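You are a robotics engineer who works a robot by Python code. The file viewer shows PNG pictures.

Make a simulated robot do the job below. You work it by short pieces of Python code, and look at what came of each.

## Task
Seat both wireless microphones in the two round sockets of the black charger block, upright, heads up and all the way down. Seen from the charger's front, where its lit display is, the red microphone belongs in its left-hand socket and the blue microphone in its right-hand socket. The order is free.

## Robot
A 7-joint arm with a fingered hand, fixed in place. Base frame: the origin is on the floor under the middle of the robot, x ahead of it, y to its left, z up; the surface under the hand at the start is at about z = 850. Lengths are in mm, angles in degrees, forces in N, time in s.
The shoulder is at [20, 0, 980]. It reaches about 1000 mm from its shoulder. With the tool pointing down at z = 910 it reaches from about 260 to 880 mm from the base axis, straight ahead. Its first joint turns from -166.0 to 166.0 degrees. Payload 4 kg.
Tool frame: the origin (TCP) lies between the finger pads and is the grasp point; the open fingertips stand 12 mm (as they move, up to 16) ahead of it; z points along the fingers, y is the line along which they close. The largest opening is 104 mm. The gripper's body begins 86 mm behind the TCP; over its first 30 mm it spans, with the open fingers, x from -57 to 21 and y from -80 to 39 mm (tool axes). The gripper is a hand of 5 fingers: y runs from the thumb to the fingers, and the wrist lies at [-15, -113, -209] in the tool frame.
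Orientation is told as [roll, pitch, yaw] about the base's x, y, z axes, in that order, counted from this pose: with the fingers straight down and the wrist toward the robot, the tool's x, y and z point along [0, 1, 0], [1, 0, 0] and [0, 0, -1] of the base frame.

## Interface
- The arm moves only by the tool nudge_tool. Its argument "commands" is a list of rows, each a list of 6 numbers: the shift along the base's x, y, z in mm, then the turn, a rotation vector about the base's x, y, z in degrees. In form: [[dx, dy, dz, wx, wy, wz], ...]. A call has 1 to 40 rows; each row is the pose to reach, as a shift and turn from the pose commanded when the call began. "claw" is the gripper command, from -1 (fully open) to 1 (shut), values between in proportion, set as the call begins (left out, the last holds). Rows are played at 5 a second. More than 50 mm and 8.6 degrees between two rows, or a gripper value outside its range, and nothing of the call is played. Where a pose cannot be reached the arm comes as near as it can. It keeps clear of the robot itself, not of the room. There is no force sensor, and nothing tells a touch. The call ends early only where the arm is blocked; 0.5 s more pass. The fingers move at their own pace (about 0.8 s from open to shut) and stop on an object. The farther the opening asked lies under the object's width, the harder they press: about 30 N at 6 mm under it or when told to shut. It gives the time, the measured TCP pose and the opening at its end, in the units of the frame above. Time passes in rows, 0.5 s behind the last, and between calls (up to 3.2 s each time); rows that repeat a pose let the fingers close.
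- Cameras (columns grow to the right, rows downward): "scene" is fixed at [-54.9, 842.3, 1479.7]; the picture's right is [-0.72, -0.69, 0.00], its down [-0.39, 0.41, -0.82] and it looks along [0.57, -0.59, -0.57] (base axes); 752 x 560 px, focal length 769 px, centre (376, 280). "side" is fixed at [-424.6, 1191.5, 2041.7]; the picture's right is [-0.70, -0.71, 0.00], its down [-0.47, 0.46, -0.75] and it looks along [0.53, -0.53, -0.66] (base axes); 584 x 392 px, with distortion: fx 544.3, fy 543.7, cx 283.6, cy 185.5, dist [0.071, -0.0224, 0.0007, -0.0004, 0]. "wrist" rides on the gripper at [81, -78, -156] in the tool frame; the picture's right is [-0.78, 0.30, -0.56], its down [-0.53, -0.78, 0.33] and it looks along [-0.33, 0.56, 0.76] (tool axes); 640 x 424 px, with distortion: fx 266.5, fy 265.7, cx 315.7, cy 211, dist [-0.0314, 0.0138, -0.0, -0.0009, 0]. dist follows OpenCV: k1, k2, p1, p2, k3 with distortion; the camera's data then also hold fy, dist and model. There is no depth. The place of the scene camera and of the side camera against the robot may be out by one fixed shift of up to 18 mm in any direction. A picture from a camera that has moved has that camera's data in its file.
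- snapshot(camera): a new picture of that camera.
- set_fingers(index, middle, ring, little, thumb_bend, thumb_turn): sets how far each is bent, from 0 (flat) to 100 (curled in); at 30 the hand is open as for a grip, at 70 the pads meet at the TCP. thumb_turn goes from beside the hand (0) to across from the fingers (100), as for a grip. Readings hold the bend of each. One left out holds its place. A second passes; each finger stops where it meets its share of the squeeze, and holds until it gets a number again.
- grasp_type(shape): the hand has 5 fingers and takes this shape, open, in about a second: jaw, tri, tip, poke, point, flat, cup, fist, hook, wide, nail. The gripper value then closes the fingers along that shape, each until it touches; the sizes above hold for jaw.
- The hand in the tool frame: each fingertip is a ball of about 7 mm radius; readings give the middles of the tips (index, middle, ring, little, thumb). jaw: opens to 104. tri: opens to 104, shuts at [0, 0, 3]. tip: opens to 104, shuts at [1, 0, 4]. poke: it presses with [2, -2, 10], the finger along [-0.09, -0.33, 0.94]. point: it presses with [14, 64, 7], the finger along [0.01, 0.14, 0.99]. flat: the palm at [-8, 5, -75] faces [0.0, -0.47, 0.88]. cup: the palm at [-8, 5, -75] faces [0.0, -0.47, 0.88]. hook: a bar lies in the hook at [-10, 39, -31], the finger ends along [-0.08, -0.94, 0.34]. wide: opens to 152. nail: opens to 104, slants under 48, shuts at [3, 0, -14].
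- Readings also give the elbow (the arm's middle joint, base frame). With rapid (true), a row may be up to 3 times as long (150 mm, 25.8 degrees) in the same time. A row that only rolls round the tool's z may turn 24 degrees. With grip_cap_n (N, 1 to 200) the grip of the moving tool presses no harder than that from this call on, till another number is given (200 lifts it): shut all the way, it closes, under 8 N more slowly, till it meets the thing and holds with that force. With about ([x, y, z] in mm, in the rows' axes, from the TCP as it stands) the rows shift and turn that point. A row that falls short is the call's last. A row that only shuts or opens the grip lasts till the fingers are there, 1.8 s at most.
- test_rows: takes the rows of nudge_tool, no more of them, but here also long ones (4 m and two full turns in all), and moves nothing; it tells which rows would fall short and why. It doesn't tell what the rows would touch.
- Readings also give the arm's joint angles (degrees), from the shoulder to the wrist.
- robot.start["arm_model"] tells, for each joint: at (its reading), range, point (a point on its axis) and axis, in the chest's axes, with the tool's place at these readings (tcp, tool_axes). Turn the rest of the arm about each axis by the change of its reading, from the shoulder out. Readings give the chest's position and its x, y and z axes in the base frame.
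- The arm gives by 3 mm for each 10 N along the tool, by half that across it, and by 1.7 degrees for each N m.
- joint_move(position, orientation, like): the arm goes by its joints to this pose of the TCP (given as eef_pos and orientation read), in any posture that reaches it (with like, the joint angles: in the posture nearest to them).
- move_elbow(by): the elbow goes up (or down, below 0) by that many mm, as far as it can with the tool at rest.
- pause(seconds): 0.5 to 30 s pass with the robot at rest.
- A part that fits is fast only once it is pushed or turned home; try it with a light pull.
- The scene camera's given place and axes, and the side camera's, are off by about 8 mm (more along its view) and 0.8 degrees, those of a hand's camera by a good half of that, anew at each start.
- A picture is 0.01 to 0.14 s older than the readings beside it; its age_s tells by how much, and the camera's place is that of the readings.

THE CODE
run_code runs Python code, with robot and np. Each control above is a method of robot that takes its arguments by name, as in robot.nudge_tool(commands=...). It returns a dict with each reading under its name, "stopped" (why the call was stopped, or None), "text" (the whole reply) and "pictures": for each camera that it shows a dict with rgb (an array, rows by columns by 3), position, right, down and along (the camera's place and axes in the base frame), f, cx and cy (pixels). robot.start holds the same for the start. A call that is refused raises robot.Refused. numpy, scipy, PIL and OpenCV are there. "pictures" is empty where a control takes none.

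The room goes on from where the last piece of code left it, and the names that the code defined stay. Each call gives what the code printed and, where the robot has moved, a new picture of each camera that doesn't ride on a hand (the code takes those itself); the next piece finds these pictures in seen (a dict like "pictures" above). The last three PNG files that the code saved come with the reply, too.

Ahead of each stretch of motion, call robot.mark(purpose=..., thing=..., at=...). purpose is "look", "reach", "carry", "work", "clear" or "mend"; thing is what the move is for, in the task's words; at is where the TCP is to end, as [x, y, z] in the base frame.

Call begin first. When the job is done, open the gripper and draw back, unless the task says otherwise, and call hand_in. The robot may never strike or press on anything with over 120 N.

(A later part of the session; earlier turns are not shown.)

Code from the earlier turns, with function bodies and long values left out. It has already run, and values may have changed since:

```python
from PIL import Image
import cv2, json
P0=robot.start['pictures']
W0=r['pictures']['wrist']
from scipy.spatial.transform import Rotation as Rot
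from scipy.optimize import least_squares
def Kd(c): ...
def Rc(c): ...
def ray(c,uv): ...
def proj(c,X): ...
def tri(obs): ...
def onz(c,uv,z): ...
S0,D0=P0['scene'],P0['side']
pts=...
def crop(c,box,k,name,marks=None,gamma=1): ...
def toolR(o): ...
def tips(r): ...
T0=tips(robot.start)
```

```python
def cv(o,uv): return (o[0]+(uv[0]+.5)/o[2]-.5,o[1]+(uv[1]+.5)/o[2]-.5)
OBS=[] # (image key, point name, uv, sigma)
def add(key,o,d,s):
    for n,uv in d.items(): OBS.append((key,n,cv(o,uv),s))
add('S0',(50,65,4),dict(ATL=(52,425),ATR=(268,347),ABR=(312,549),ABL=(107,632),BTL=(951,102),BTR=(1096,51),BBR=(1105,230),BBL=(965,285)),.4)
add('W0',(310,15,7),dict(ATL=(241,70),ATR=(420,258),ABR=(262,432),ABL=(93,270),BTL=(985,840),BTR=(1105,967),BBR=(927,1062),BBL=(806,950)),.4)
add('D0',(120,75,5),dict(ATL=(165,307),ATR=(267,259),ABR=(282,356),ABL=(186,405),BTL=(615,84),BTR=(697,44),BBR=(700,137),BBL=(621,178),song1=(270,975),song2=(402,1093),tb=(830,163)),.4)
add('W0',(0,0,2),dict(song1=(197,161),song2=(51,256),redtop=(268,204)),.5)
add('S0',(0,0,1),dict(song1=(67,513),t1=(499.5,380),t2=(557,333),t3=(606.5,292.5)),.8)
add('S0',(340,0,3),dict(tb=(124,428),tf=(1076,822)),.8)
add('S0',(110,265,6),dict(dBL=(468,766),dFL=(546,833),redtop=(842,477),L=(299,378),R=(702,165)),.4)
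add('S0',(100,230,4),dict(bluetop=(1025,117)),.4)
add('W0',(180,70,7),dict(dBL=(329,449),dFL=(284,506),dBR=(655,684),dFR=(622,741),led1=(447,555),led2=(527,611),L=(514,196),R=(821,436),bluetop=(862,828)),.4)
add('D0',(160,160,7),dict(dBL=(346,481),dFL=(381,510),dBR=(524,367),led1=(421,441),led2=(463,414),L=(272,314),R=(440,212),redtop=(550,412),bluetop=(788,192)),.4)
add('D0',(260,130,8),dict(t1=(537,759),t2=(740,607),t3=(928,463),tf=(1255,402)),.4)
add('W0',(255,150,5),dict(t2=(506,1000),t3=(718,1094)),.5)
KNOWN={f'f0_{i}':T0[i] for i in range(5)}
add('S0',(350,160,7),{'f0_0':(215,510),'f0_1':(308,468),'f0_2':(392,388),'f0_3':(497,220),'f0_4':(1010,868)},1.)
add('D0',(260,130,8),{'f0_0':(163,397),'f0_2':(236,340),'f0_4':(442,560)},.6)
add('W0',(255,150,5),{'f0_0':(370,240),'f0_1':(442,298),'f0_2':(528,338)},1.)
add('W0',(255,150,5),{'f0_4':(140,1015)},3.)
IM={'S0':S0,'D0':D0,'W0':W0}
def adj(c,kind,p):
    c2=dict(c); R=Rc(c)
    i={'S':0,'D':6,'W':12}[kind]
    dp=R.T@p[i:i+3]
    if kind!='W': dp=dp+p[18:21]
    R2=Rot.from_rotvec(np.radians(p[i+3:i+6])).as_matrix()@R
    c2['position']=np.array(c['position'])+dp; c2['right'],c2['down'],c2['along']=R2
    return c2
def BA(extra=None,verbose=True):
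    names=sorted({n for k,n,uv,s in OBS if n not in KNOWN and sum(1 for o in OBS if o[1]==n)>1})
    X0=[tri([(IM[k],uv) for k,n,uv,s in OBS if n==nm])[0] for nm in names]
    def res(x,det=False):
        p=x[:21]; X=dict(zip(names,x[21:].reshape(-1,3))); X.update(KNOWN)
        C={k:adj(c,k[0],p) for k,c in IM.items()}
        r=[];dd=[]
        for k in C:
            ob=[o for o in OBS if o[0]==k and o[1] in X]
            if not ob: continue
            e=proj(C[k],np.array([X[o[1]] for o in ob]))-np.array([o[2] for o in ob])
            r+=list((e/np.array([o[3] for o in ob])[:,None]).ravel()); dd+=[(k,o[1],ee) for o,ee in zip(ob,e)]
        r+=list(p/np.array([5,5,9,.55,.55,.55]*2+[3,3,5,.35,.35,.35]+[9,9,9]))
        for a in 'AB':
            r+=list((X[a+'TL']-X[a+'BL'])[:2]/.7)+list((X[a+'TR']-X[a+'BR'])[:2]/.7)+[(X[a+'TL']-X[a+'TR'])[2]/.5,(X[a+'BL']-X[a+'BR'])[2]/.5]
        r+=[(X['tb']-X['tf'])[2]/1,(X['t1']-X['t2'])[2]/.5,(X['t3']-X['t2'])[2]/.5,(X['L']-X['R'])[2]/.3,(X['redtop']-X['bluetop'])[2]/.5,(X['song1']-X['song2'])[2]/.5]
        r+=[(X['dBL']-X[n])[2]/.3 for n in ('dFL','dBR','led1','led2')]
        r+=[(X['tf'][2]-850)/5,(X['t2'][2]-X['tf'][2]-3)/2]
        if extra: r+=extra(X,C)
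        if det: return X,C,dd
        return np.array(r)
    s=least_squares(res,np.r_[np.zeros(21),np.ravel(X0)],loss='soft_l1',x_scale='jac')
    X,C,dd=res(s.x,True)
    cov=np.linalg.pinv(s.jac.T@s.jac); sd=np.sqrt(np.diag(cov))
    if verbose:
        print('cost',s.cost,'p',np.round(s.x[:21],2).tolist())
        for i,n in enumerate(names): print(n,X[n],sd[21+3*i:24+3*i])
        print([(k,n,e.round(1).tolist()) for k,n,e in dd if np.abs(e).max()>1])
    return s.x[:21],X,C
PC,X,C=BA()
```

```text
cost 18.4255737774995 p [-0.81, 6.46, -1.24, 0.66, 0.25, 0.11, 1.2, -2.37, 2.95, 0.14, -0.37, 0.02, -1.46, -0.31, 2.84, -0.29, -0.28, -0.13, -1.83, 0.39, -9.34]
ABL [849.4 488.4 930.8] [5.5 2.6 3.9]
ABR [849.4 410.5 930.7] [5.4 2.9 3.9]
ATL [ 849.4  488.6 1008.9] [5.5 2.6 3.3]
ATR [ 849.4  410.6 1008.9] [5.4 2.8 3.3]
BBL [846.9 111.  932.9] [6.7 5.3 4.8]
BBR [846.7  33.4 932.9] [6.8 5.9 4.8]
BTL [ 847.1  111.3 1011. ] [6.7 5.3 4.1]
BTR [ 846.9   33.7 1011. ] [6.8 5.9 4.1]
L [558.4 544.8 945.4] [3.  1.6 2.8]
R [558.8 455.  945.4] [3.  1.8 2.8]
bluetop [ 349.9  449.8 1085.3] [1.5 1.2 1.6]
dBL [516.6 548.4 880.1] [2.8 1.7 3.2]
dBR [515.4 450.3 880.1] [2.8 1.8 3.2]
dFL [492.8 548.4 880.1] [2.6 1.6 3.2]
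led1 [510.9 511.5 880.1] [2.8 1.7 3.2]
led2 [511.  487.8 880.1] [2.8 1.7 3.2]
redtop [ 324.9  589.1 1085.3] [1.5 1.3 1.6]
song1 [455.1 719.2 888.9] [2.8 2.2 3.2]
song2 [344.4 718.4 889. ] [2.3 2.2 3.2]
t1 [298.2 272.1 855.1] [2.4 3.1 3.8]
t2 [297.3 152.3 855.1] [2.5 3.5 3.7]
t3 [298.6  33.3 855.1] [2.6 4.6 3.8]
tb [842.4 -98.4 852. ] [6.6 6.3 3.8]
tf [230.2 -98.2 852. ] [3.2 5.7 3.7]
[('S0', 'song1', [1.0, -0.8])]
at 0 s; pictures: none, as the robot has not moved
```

```python
def rz(c,uv,axy):
    # radius and height where a silhouette ray passes a vertical axis
    o,v=ray(c,uv); t=(np.array(axy)-o[:2])@v[:2]/(v[:2]@v[:2]); p=o+t*v
    return round(np.linalg.norm(p[:2]-axy),1),round(p[2],1)
cS,cW,cD=C['S0'],C['W0'],C['D0']
for uv in [(958,350),(1108,350),(974,850),(1108,850),(912,225),(1148,225),(920,500),(940,482),(940,535),(950,387)]:
    print('blue',uv,rz(cS,cv((100,230,4),uv),X['bluetop'][:2]))
for uv in [(548,735),(722,705),(620,1230),(771,1215),(474,575),(753,575),(518,890),(545,767)]:
    print('red',uv,rz(cS,cv((100,230,4),uv),X['redtop'][:2]))
for uv in [(152,385),(200,435),(262,468),(360,438),(443,362),(400,318),(335,289),(240,322),(133,392),(262,490),(468,365)]:
    print('rimL',uv,onz(cS,cv((110,265,6),uv),945.4)-X['L'])
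def circ(c,r,z,n=60):
    a=np.linspace(0,2*np.pi,n); return np.c_[c[0]+r*np.cos(a),c[1]+r*np.sin(a),np.full(n,z)]
mk=[]
for t in ('redtop','bluetop'):
    mk+=[(circ(X[t],12,1085.3),(255,255,0)),(circ(X[t],26,1057),(0,255,0)),(circ(X[t],17,852),(0,255,255)),(circ(X[t],18,1032),(0,255,255))]
for t in 'LR': mk+=[(circ(X[t],20,945.4),(255,255,0))]
crop(cS,(100,230,420,560),4,'a.png',marks=[(proj(cS,m),c) for m,c in mk],gamma=.7)
crop(cW,(70,70,330,270),5,'b.png',marks=[(proj(cW,m),c) for m,c in mk],gamma=.7)
crop(cS,(315,240,400,380),9,'c.png',gamma=.7)
```

```text
blue (958, 350) (np.float64(17.0), np.float64(1020.4))
blue (1108, 350) (np.float64(18.2), np.float64(1019.6))
blue (974, 850) (np.float64(17.6), np.float64(851.7))
blue (1108, 850) (np.float64(18.1), np.float64(850.4))
blue (912, 225) (np.float64(26.4), np.float64(1057.3))
blue (1148, 225) (np.float64(27.4), np.float64(1056.1))
blue (920, 500) (np.float64(27.5), np.float64(975.2))
blue (940, 482) (np.float64(22.5), np.float64(980.4))
blue (940, 535) (np.float64(23.0), np.float64(963.4))
blue (950, 387) (np.float64(19.2), np.float64(1009.5))
red (548, 735) (np.float64(17.4), np.float64(1015.7))
red (722, 705) (np.float64(18.1), np.float64(1016.8))
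red (620, 1230) (np.float64(17.7), np.float64(854.2))
red (771, 1215) (np.float64(17.5), np.float64(849.8))
red (474, 575) (np.float64(26.9), np.float64(1061.9))
red (753, 575) (np.float64(26.8), np.float64(1051.7))
red (518, 890) (np.float64(28.2), np.float64(973.5))
red (545, 767) (np.float64(19.0), np.float64(1007.0))
rimL (152, 385) [17.2 19.3 -0. ]
rimL (200, 435) [-1.3 21.  -0. ]
rimL (262, 468) [-17.   18.4  -0. ]
rimL (360, 438) [-22.3   1.8  -0. ]
rimL (443, 362) [-14.8 -20.7  -0. ]
rimL (400, 318) [  1.7 -22.7  -0. ]
rimL (335, 289) [ 17.6 -19.3  -0. ]
rimL (240, 322) [21.7 -1.7 -0. ]
rimL (133, 392) [17.9 22.7 -0. ]
rimL (262, 490) [-22.1  21.7  -0. ]
rimL (468, 365) [-18.8 -23.4  -0. ]
at 0 s; pictures: a.png, b.png, c.png
```

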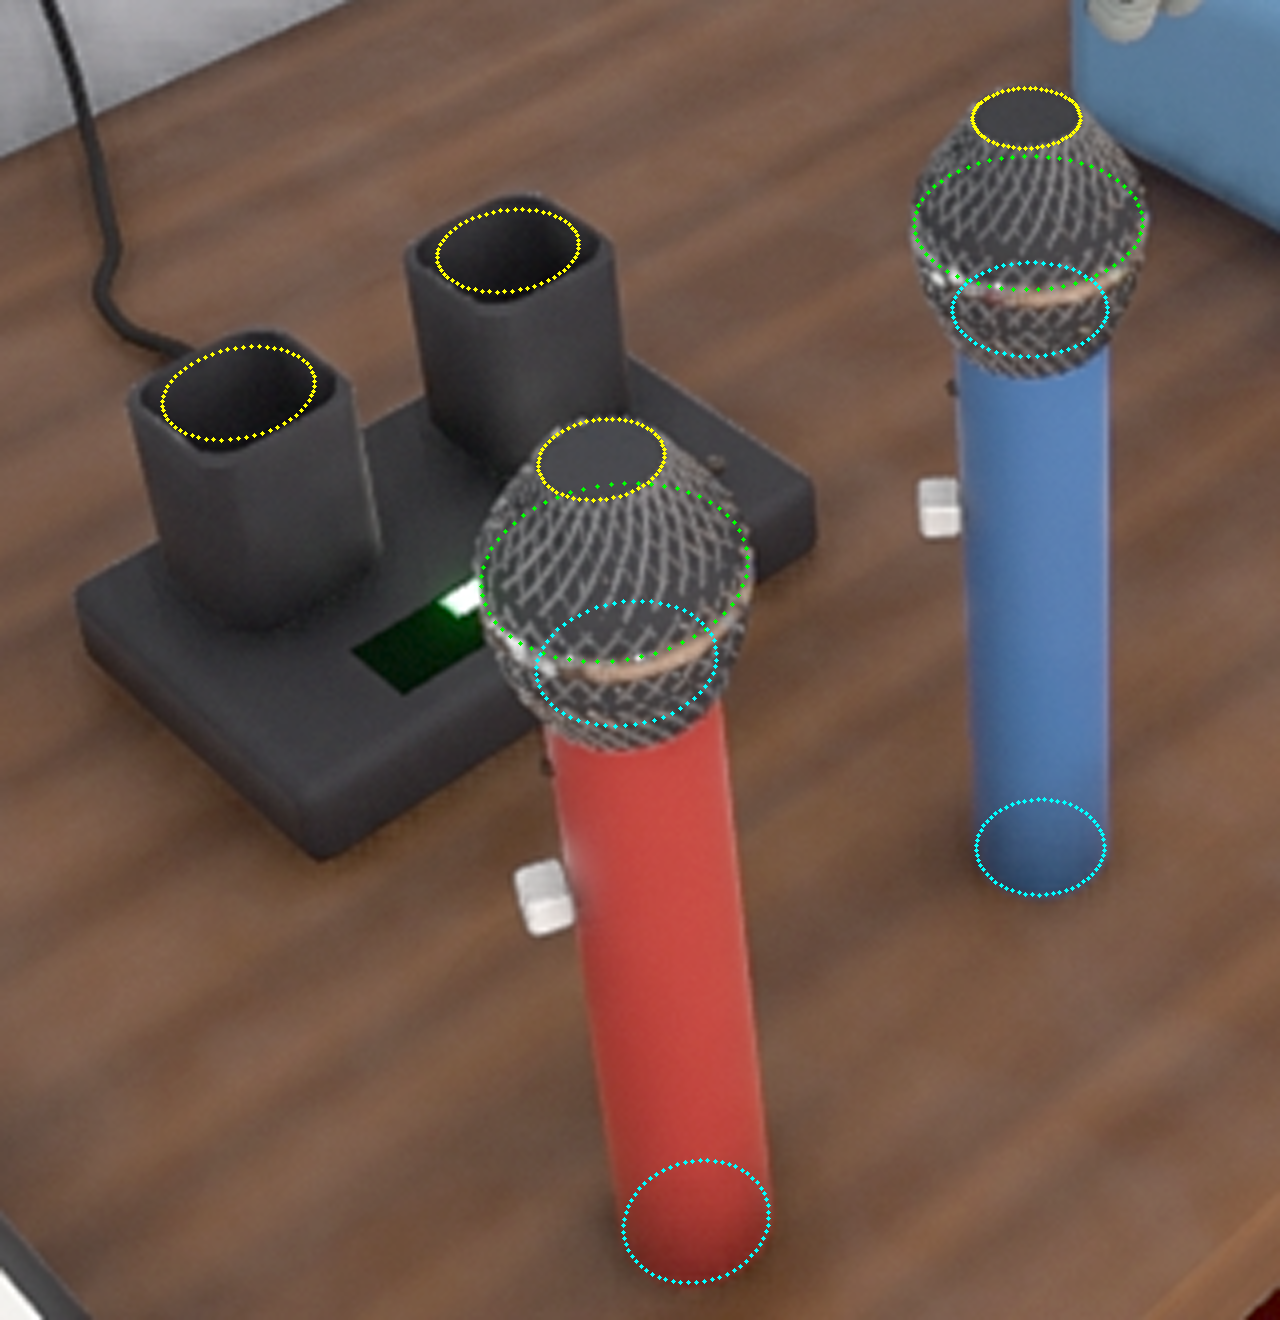

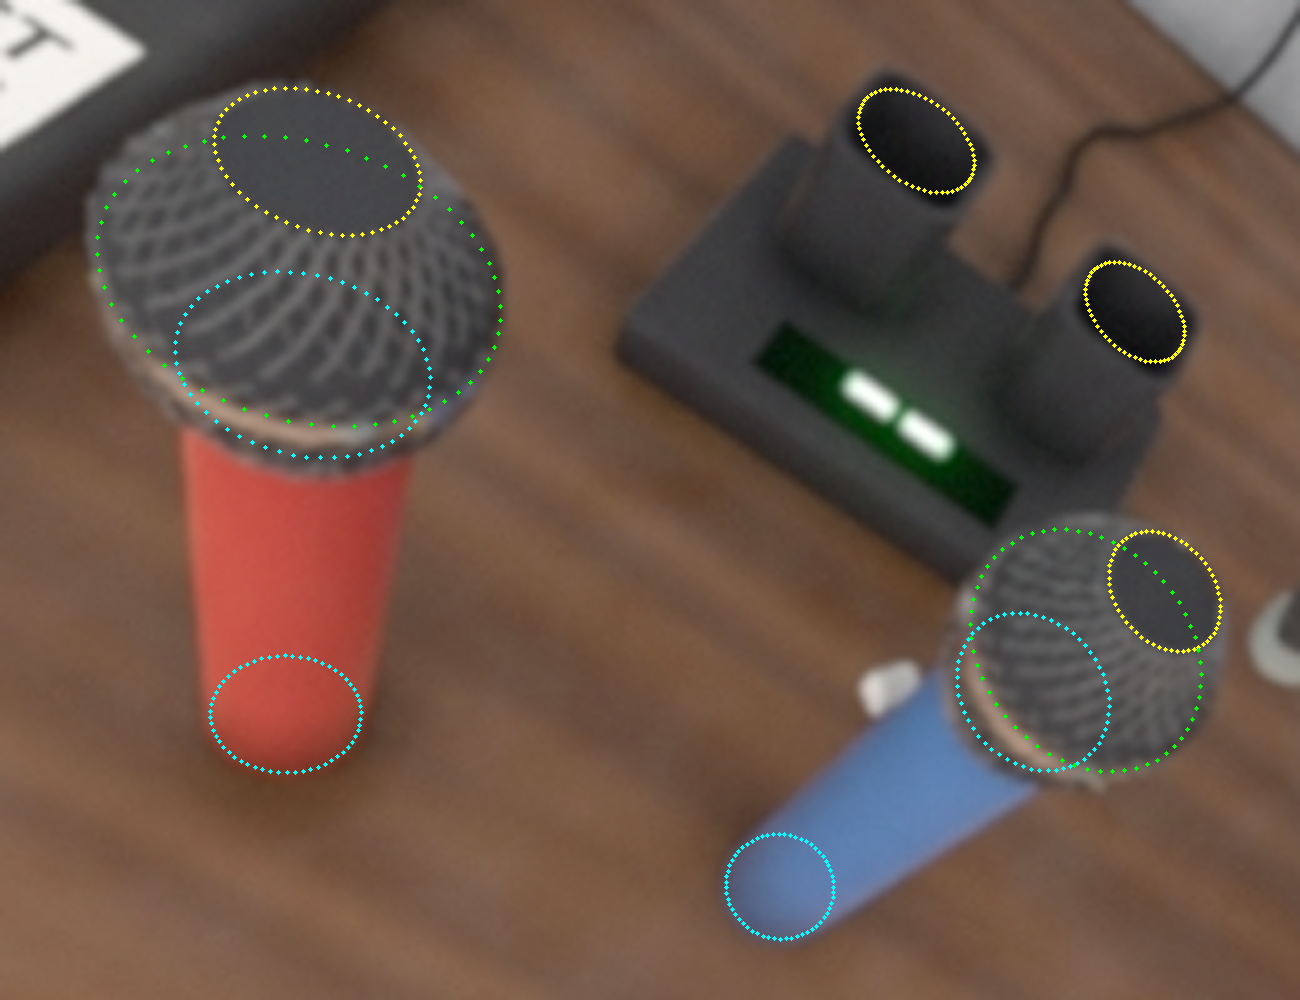

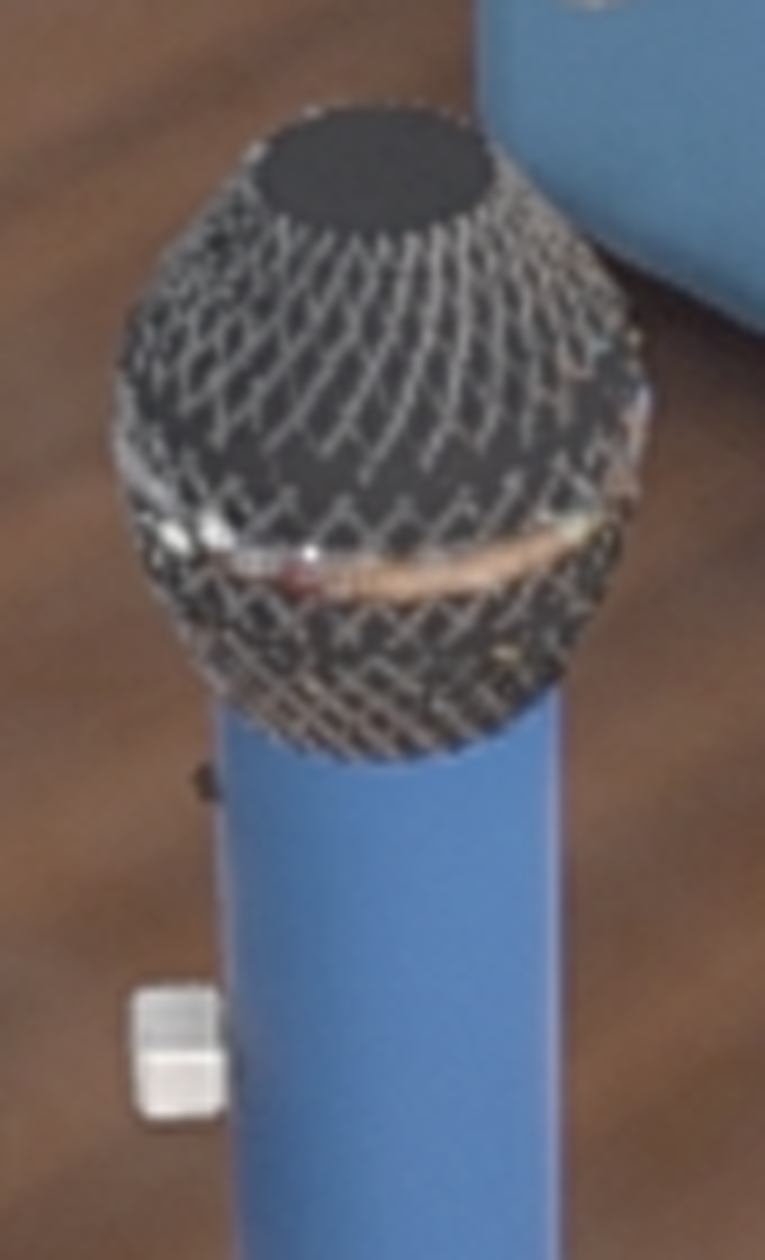

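```python
from scipy.spatial.transform import Slerp
from scipy.interpolate import PchipInterpolator
B0=toolR([0,0,0])
def RT(yaw,pitch=0): return Rot.from_euler('z',yaw,degrees=True).as_matrix()@Rot.from_euler('y',-pitch,degrees=True).as_matrix()@B0
CMD=[np.array([275.5,429.6,1116.8]),RT(0)]
def row(p,R): return list(np.array(p)-CMD[0])+list(Rot.from_matrix(R@CMD[1].T).as_rotvec(degrees=True))
print(RT(40,8).T.round(2).tolist())
for pitch in (0,8):
    R=RT(40,pitch)
    rows=[row(p,R) for p in [(325,589,1130),(325,589,1054),(325,589,1165),(558.5,545,1168),(558.5,545,1082),(558.5,545,1150)]]
    print(pitch,robot.test_rows(commands=rows)['text'])
R=RT(25,8)
rows=[row(p,R) for p in [(350,450,1130),(350,450,1054),(350,450,1165),(558.5,455,1168),(558.5,455,1082),(558.5,455,1150)]]
print(robot.test_rows(commands=rows)['text'])
```

```text
[[-0.64, 0.77, 0.0], [0.76, 0.64, 0.14], [0.11, 0.09, -0.99]]
0 would fall short: row 4 (row 4: joint 4 at its end (1 is at the shoulder); short by 10.0 mm and 0.0 degrees; another posture of the arm reaches the last pose)
fingertips at the last pose, as now bent (base frame): [[599.0, 587.0, 1147.0], [611.0, 575.0, 1146.0], [622.0, 562.0, 1150.0], [630.0, 549.0, 1169.0], [513.0, 507.0, 1148.0]]
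8 every row is in reach
fingertips at the last pose, as now bent (base frame): [[599.0, 587.0, 1155.0], [611.0, 575.0, 1155.0], [621.0, 561.0, 1159.0], [627.0, 547.0, 1177.0], [514.0, 508.0, 1140.0]]
every row is in reach
fingertips at the last pose, as now bent (base frame): [[608.0, 485.0, 1155.0], [617.0, 470.0, 1155.0], [623.0, 455.0, 1159.0], [626.0, 439.0, 1177.0], [506.0, 431.0, 1140.0]]
at 0 s; pictures: scene, side
```

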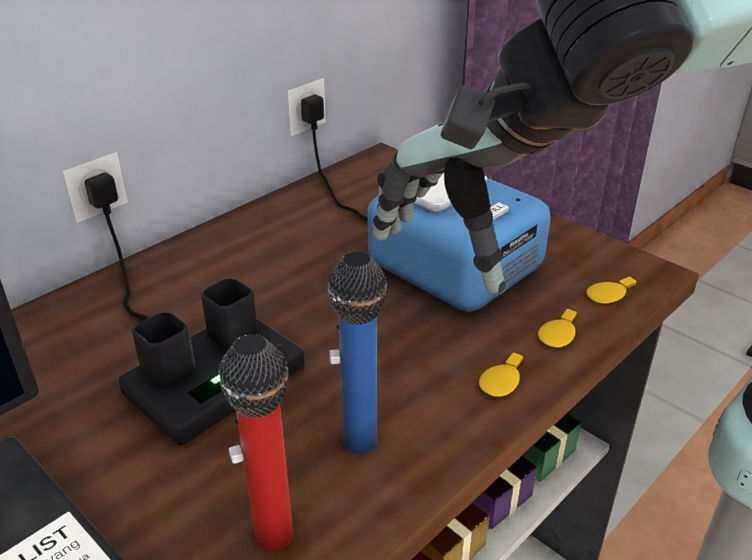

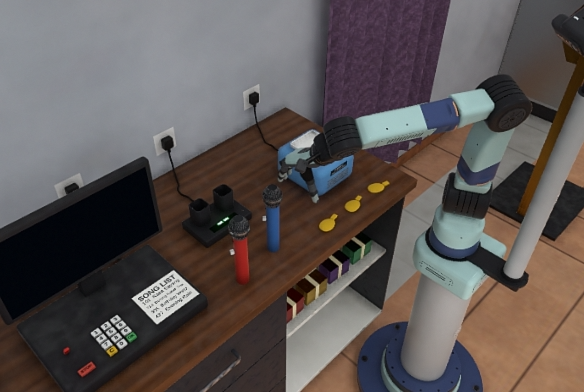

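```python
def path(wps,R1,step=30,astep=6,ease=True,nmin=1,rot_span=(0,1)):
    P=np.vstack([CMD[0]]+[np.array(w,float) for w in wps])
    d=np.r_[0,np.cumsum(np.maximum(np.linalg.norm(np.diff(P,axis=0),axis=1),1e-3))]
    f=PchipInterpolator(d/d[-1],P) if len(P)>2 else (lambda s:P[0]+s*(P[1]-P[0]))
    rv=Rot.from_matrix(R1@CMD[1].T).as_rotvec(degrees=True)
    k=1.5 if ease else 1
    n=max(nmin,int(np.ceil(k*max(d[-1]/step,np.linalg.norm(rv)/astep/(rot_span[1]-rot_span[0])))))
    t=np.arange(1,n+1)/n; s=3*t**2-2*t**3 if ease else t
    return [[float(v) for v in np.r_[f(si)-CMD[0],rv*np.clip((si-rot_span[0])/(rot_span[1]-rot_span[0]),0,1)]] for si in s]
def show(r):
    for k in ('stopped','clock','eef_pos','orientation','finger_gap','bend','fingertips','joint angles'): print(k,r.get(k))
def go(wps,R1=None,claw=None,cap=None,**kw):
    R1=CMD[1] if R1 is None else R1
    rows=path(wps,R1,**kw); a={}
    if claw is not None: a['claw']=claw
    if cap is not None: a['grip_cap_n']=cap
    r=robot.nudge_tool(commands=rows,**a)
    CMD[0]=np.array(wps[-1],float); CMD[1]=R1
    print(len(rows),'rows; cmd',CMD[0]); show(r)
    if r['stopped']: print(r['text'])
    return r
def snap(n): return robot.snapshot(camera=n)['pictures'][n]
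robot.mark(purpose='reach',thing='red microphone',at=[325,589,1053])
r=robot.grasp_type(shape='tri'); show(r)
r1=go([(298,515,1126),(325,589,1113)],RT(40,10),step=40,astep=7.5)
W1=snap('wrist'); S1=snap('scene'); D1=snap('side')
T1=tips(r1)
cW1=adj(W1,'W',PC)
mk2=mk+[(T1,(255,0,0))]
crop(cW1,(0,0,640,424),2,'a.png',marks=[(proj(cW1,m),c) for m,c in mk2],gamma=.7)
crop(S1,(170,220,400,440),5,'b.png',marks=[(proj(cS,T1),(255,0,0))],gamma=.7)
```

```text
stopped None
clock 0.9
eef_pos [275.5, 429.3, 1116.6]
orientation [-0.1, 0.0, 0.0]
finger_gap 101.7
bend [31.0, 30.0, 92.0, 92.0, 30.0, 97.0]
fingertips [[9.3, 58.0, 2.9], [-8.6, 58.9, 3.5], [-25.6, -7.7, -50.5], [-36.9, -8.6, -54.6], [0.7, -58.9, 1.8]]
joint angles [-117.9, 14.6, -57.6, 85.3, -21.5, 70.1, 67.5]
9 rows; cmd [ 325.  589. 1113.]
stopped None
clock 3.3
eef_pos [323.3, 589.8, 1113.4]
orientation [0.0, -9.9, 39.8]
finger_gap 101.7
bend [31.0, 30.0, 95.0, 96.0, 30.0, 97.0]
fingertips [[9.3, 58.0, 2.9], [-8.6, 58.9, 3.5], [-24.9, -7.7, -54.4], [-36.7, -7.4, -61.0], [-0.6, -59.8, 2.1]]
joint angles [-92.0, 25.8, -36.9, 72.4, -3.4, 42.5, 25.7]
at 3 s; pictures: scene, side, a.png, b.png
```

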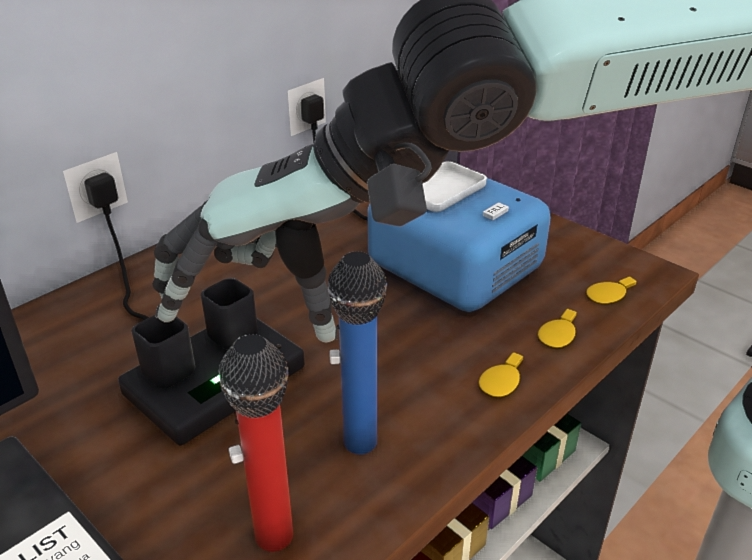

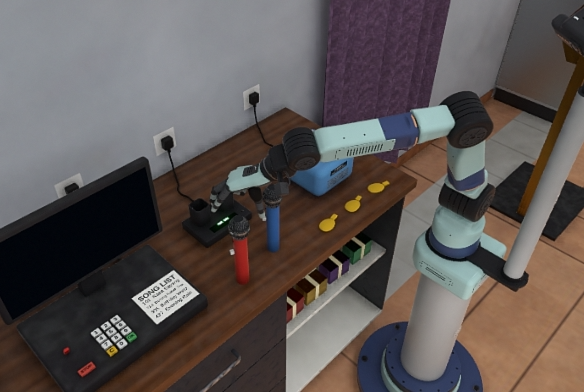

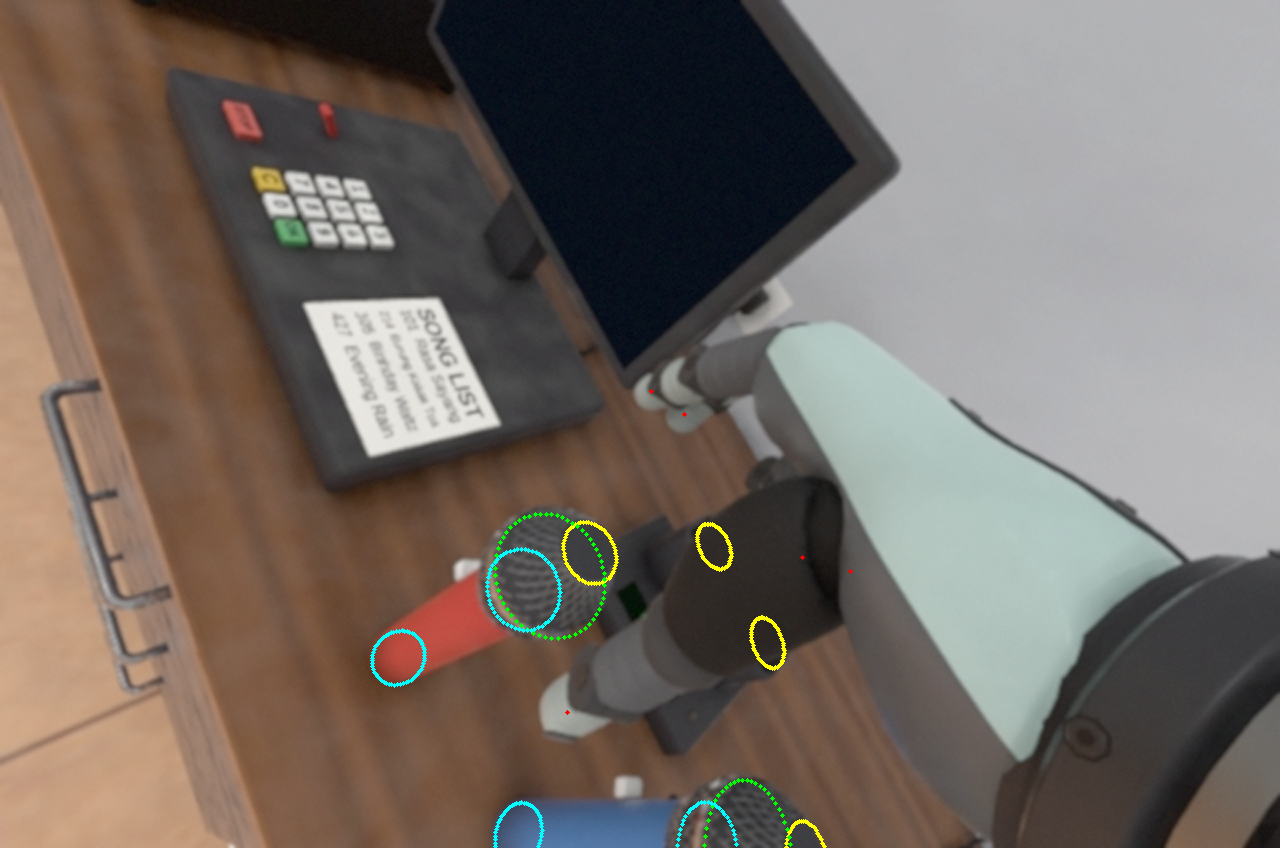

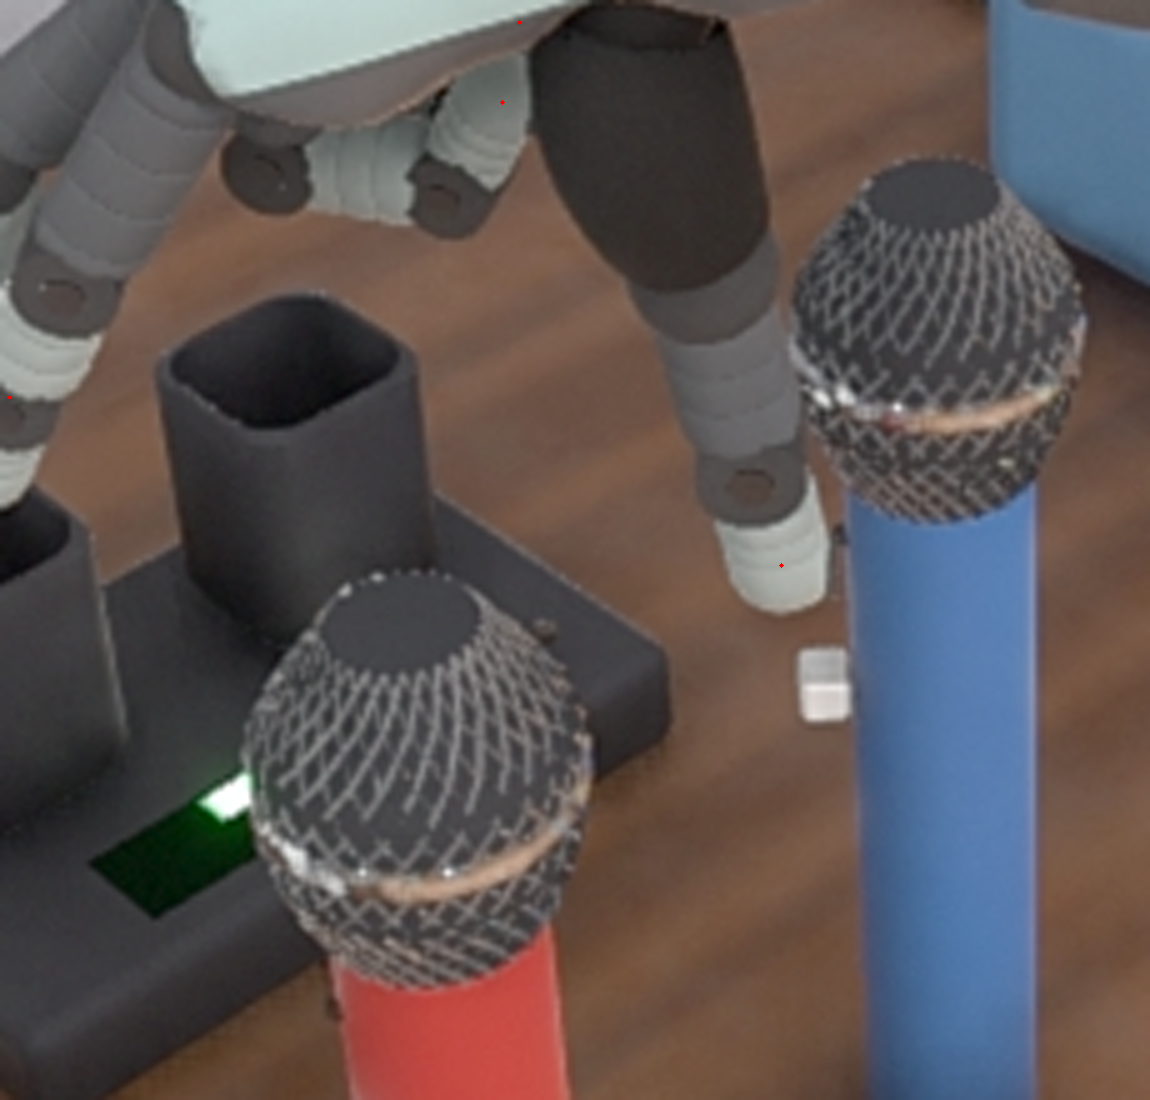

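```python
def intool(r,Xw): return (np.atleast_2d(Xw)-np.array(r['eef_pos']))@toolR(r['orientation'])
def onplane(c,uv,p0,n):
    o,v=ray(c,uv); return o+v*((p0-o)@n)/(v@n)
R1_=toolR(r1['orientation']); p1=np.array(r1['eef_pos'])
for nm,uv,x in [('ringDIP',(440,197),-19),('ringPIP',(268,172),-19),('thumbIP',(750,485),9),('idxPIP',(62,295),18),('idxDIP',(5,415),17)]:
    print(nm,intool(r1,onplane(cS,cv((170,220,5),uv),p1+x*R1_[:,0],R1_[:,0])))
print('monitor',tri([(cW1,cv((0,0,2),(857,160))),(cD,cv((120,75,5),(125,461)))]),tri([(cW1,cv((0,0,2),(624,368))),(cD,cv((120,75,5),(195,776)))]))
crop(cW1,(140,135,370,424),4,'a.png',gamma=.7)
crop(S1,(140,220,370,360),5,'b.png',marks=[(proj(cS,T1),(255,0,0))],gamma=.7)
```

```text
ringDIP [[-19.   -1.  -39.9]]
ringPIP [[-19.   24.4 -38.7]]
thumbIP [[  9.  -53.5 -19.7]]
idxPIP [[ 18.   44.4 -38.2]]
idxDIP [[ 17.   52.3 -14.3]]
monitor (array([ 518.3,  706.9, 1203.6]), [0.1, 0.1]) (array([516.7, 705.9, 988.2]), [0.3, 0.3])
at 3 s; pictures: a.png, b.png
```

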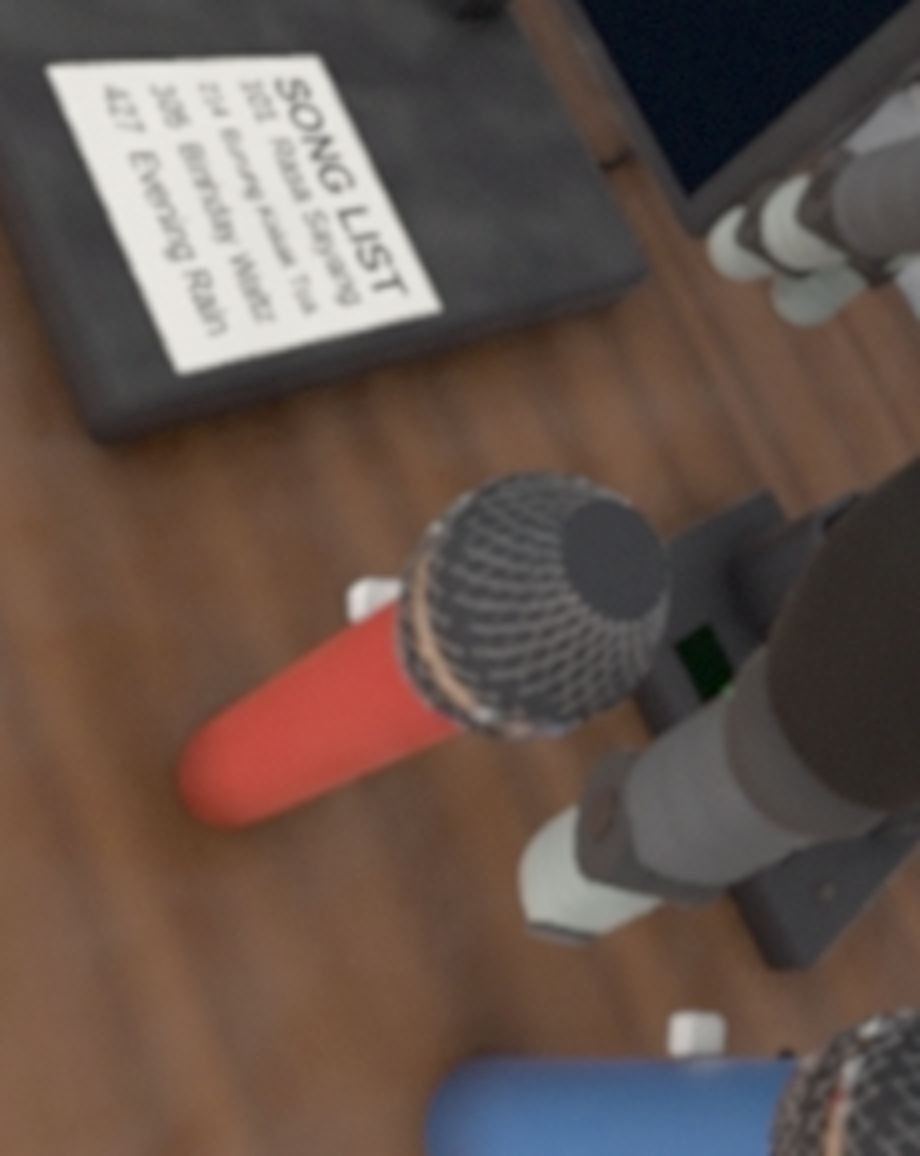

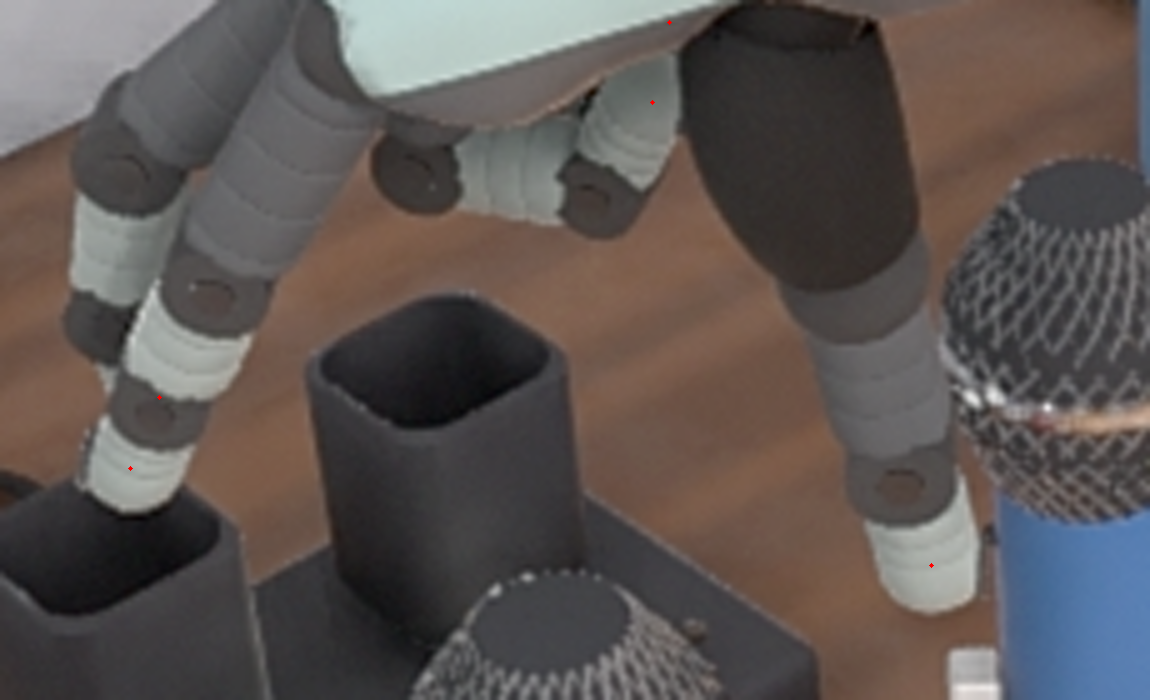

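```python
IM['W1']=W1
add('W1',(140,135,4),dict(song1=(443,311),song2=(177,376),song3=(320,54),song4=(46,64),redtop=(614,559),dBL=(708,622),dFL=(673,645)),.5)
add('D0',(120,75,5),dict(song3=(56,1115),song4=(186,1249)),.4)
KNOWN.update({f'f1_{i}':T1[i] for i in range(5)})
add('S0',(140,220,5),{'f1_0':(133,468),'f1_4':(928,563)},.8)
PC,X,C=BA(verbose=False); cS,cD=C['S0'],C['D0']
print(PC.round(2).tolist()); print({k:X[k] for k in ('redtop','bluetop','L','R','dBL')})
```

```text
[-0.74, 7.51, -1.64, 0.7, 0.33, 0.16, 1.41, -2.78, 2.24, 0.21, -0.32, 0.09, -1.13, -0.02, 1.35, -0.34, -0.19, -0.02, -2.92, 0.18, -7.33]
{'redtop': array([ 324. ,  589.9, 1085.7]), 'bluetop': array([ 349.6,  450.2, 1085.6]), 'L': array([557.8, 546. , 945.7]), 'R': array([558.4, 456. , 945.6]), 'dBL': array([515.7, 549.7, 880.5])}
at 3 s; pictures: none, as the robot has not moved
```

```python
r=go([(325.0,589.5,1055)],claw=-0.5,step=18)
W2=snap('wrist')
rg=robot.nudge_tool(commands=[[0]*6],claw=1,grip_cap_n=20); show(rg)
W3=snap('wrist'); S3=snap('scene')
def micmarks(top,ax=np.array([0,0,1.])):
    R=Rot.align_vectors([ax],[[0,0,1.]])[0].as_matrix(); o=np.zeros(2)
    return [(top+circ(o,r_,z)@R.T,c) for r_,z,c in [(12,0,(255,255,0)),(27,-31,(0,255,0)),(17.5,-234,(0,255,255))]]
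mk=micmarks(X['redtop'])
c=adj(W3,'W',PC)
crop(c,(160,160,400,380),5,'a.png',marks=[(proj(c,m),k) for m,k in mk+[(tips(rg),(255,0,0))]],gamma=.7)
crop(S3,(170,290,360,560),4,'b.png',marks=[(proj(cS,m),k) for m,k in mk+[(tips(rg),(255,0,0))]],gamma=.7)
```

```text
5 rows; cmd [ 325.   589.5 1055. ]
stopped None
clock 4.8
eef_pos [324.7, 589.2, 1057.9]
orientation [-0.1, -9.9, 39.9]
finger_gap 75.3
bend [40.0, 40.0, 95.0, 96.0, 41.0, 99.0]
fingertips [[8.8, 45.3, 3.5], [-8.8, 46.1, 4.3], [-24.9, -7.7, -54.4], [-36.7, -7.4, -61.0], [0.0, -47.2, 2.8]]
joint angles [-93.8, 27.7, -38.6, 79.3, -2.7, 34.6, 27.2]
stopped None
clock 6.6
eef_pos [324.7, 589.0, 1057.7]
orientation [0.1, -9.8, 39.9]
finger_gap 44.7
bend [53.0, 53.0, 97.0, 98.0, 53.0, 100.0]
fingertips [[8.9, 29.0, 3.9], [-9.3, 29.9, 4.0], [-24.6, -7.4, -58.5], [-35.6, -8.0, -64.1], [-0.1, -31.7, 2.8]]
joint angles [-93.7, 27.7, -38.5, 79.2, -2.6, 34.8, 27.1]
at 7 s; pictures: scene, side, a.png, b.png
```

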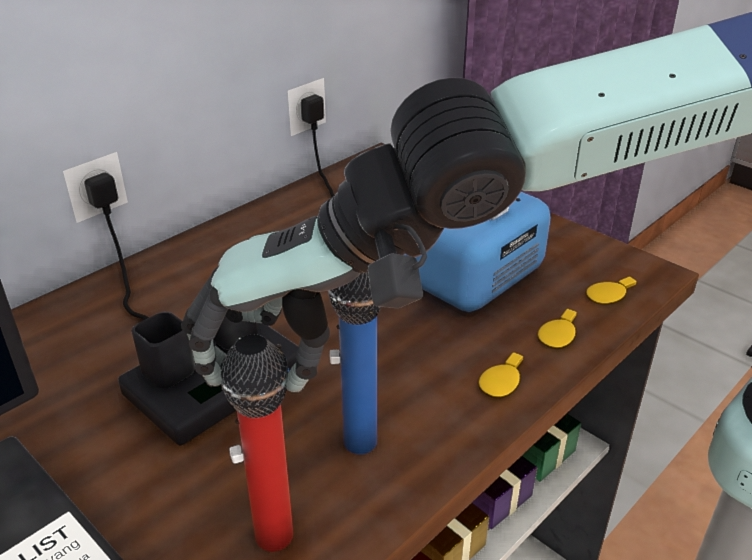

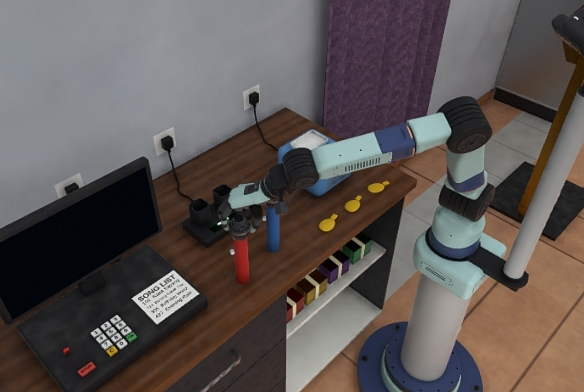

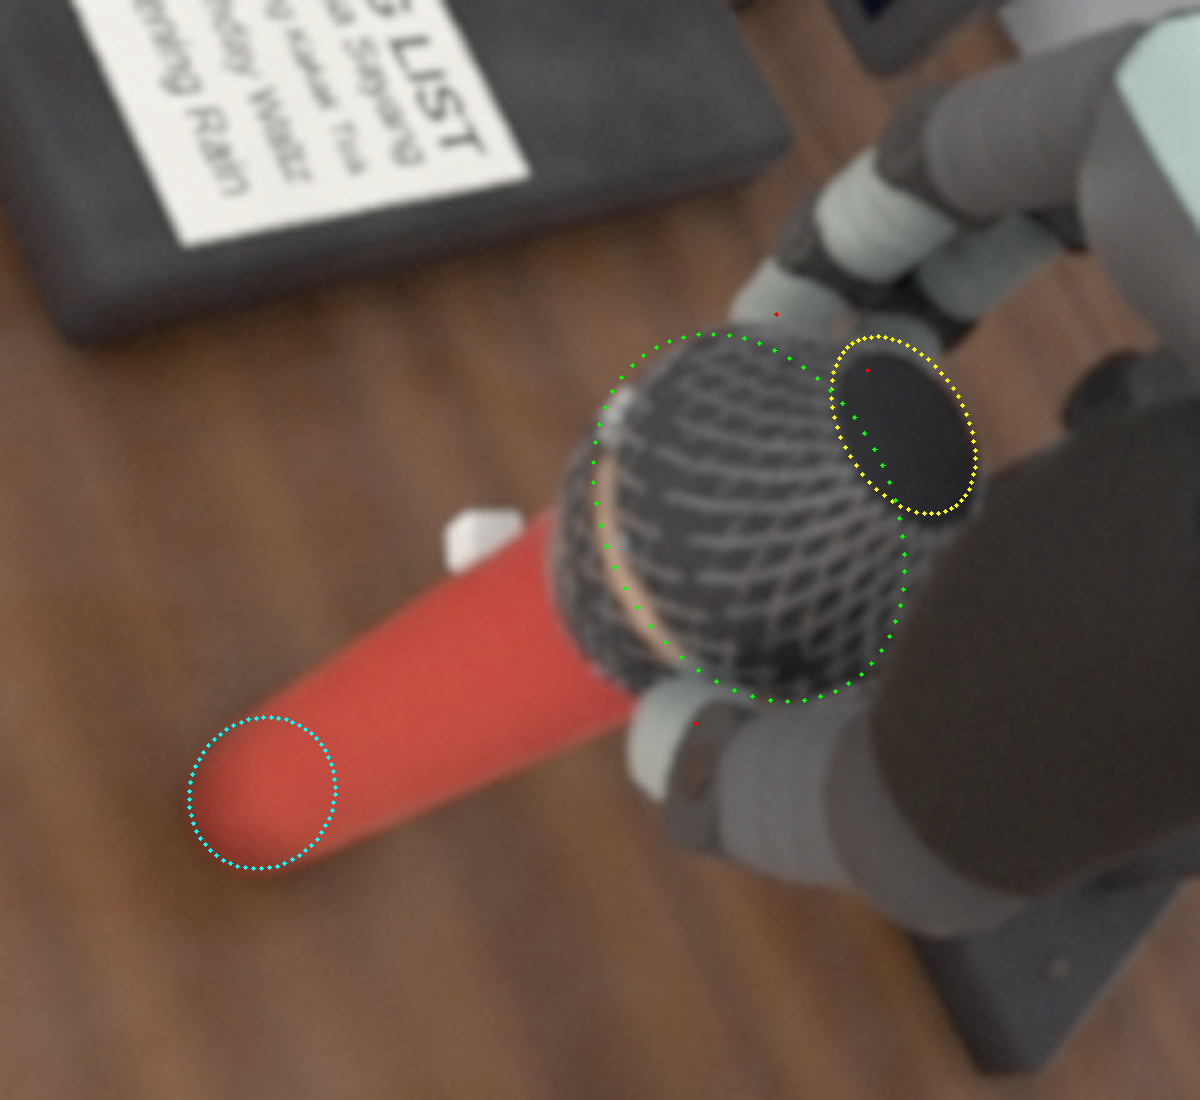

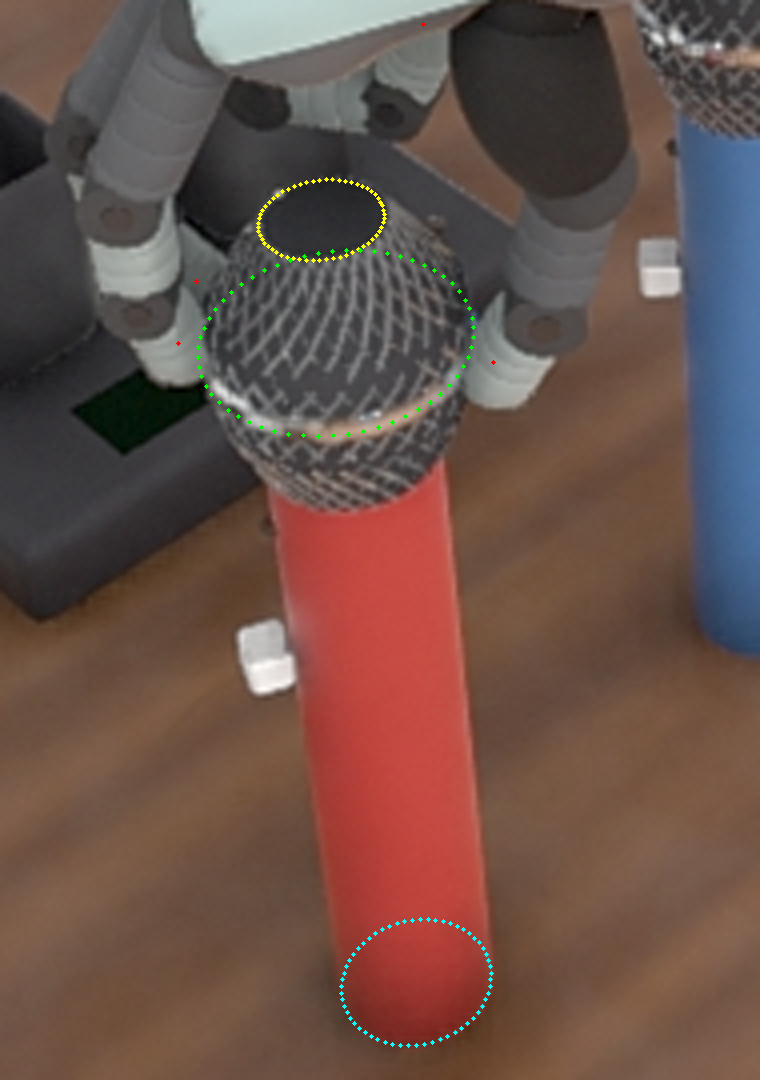

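```python
robot.mark(purpose='carry',thing='red microphone',at=[558,546,1084])
r4=go([(325.0,589.5,1085)],step=12)
W4=snap('wrist'); S4=snap('scene')
def moved(r_from,r_to,Xw):
    return np.array(r_to['eef_pos'])+intool(r_from,Xw)@toolR(r_to['orientation']).T
mk4=[(moved(rg,r4,m),k) for m,k in mk]
c=adj(W4,'W',PC)
crop(c,(160,160,400,380),5,'a.png',marks=[(proj(c,m),k) for m,k in mk4],gamma=.7)
crop(S4,(170,270,360,560),4,'b.png',marks=[(proj(cS,m),k) for m,k in mk4],gamma=.7)
```

```text
4 rows; cmd [ 325.   589.5 1085. ]
stopped None
clock 8.0
eef_pos [325.4, 587.5, 1085.9]
orientation [0.1, -9.9, 39.9]
finger_gap 41.2
bend [54.0, 54.0, 100.0, 100.0, 55.0, 100.0]
fingertips [[8.3, 27.9, 4.4], [-10.0, 28.2, 4.2], [-24.8, -4.6, -64.8], [-37.6, -6.1, -70.7], [-0.1, -31.7, 2.8]]
joint angles [-93.2, 26.5, -38.1, 75.9, -2.8, 38.7, 26.2]
at 8 s; pictures: scene, side, a.png, b.png
```

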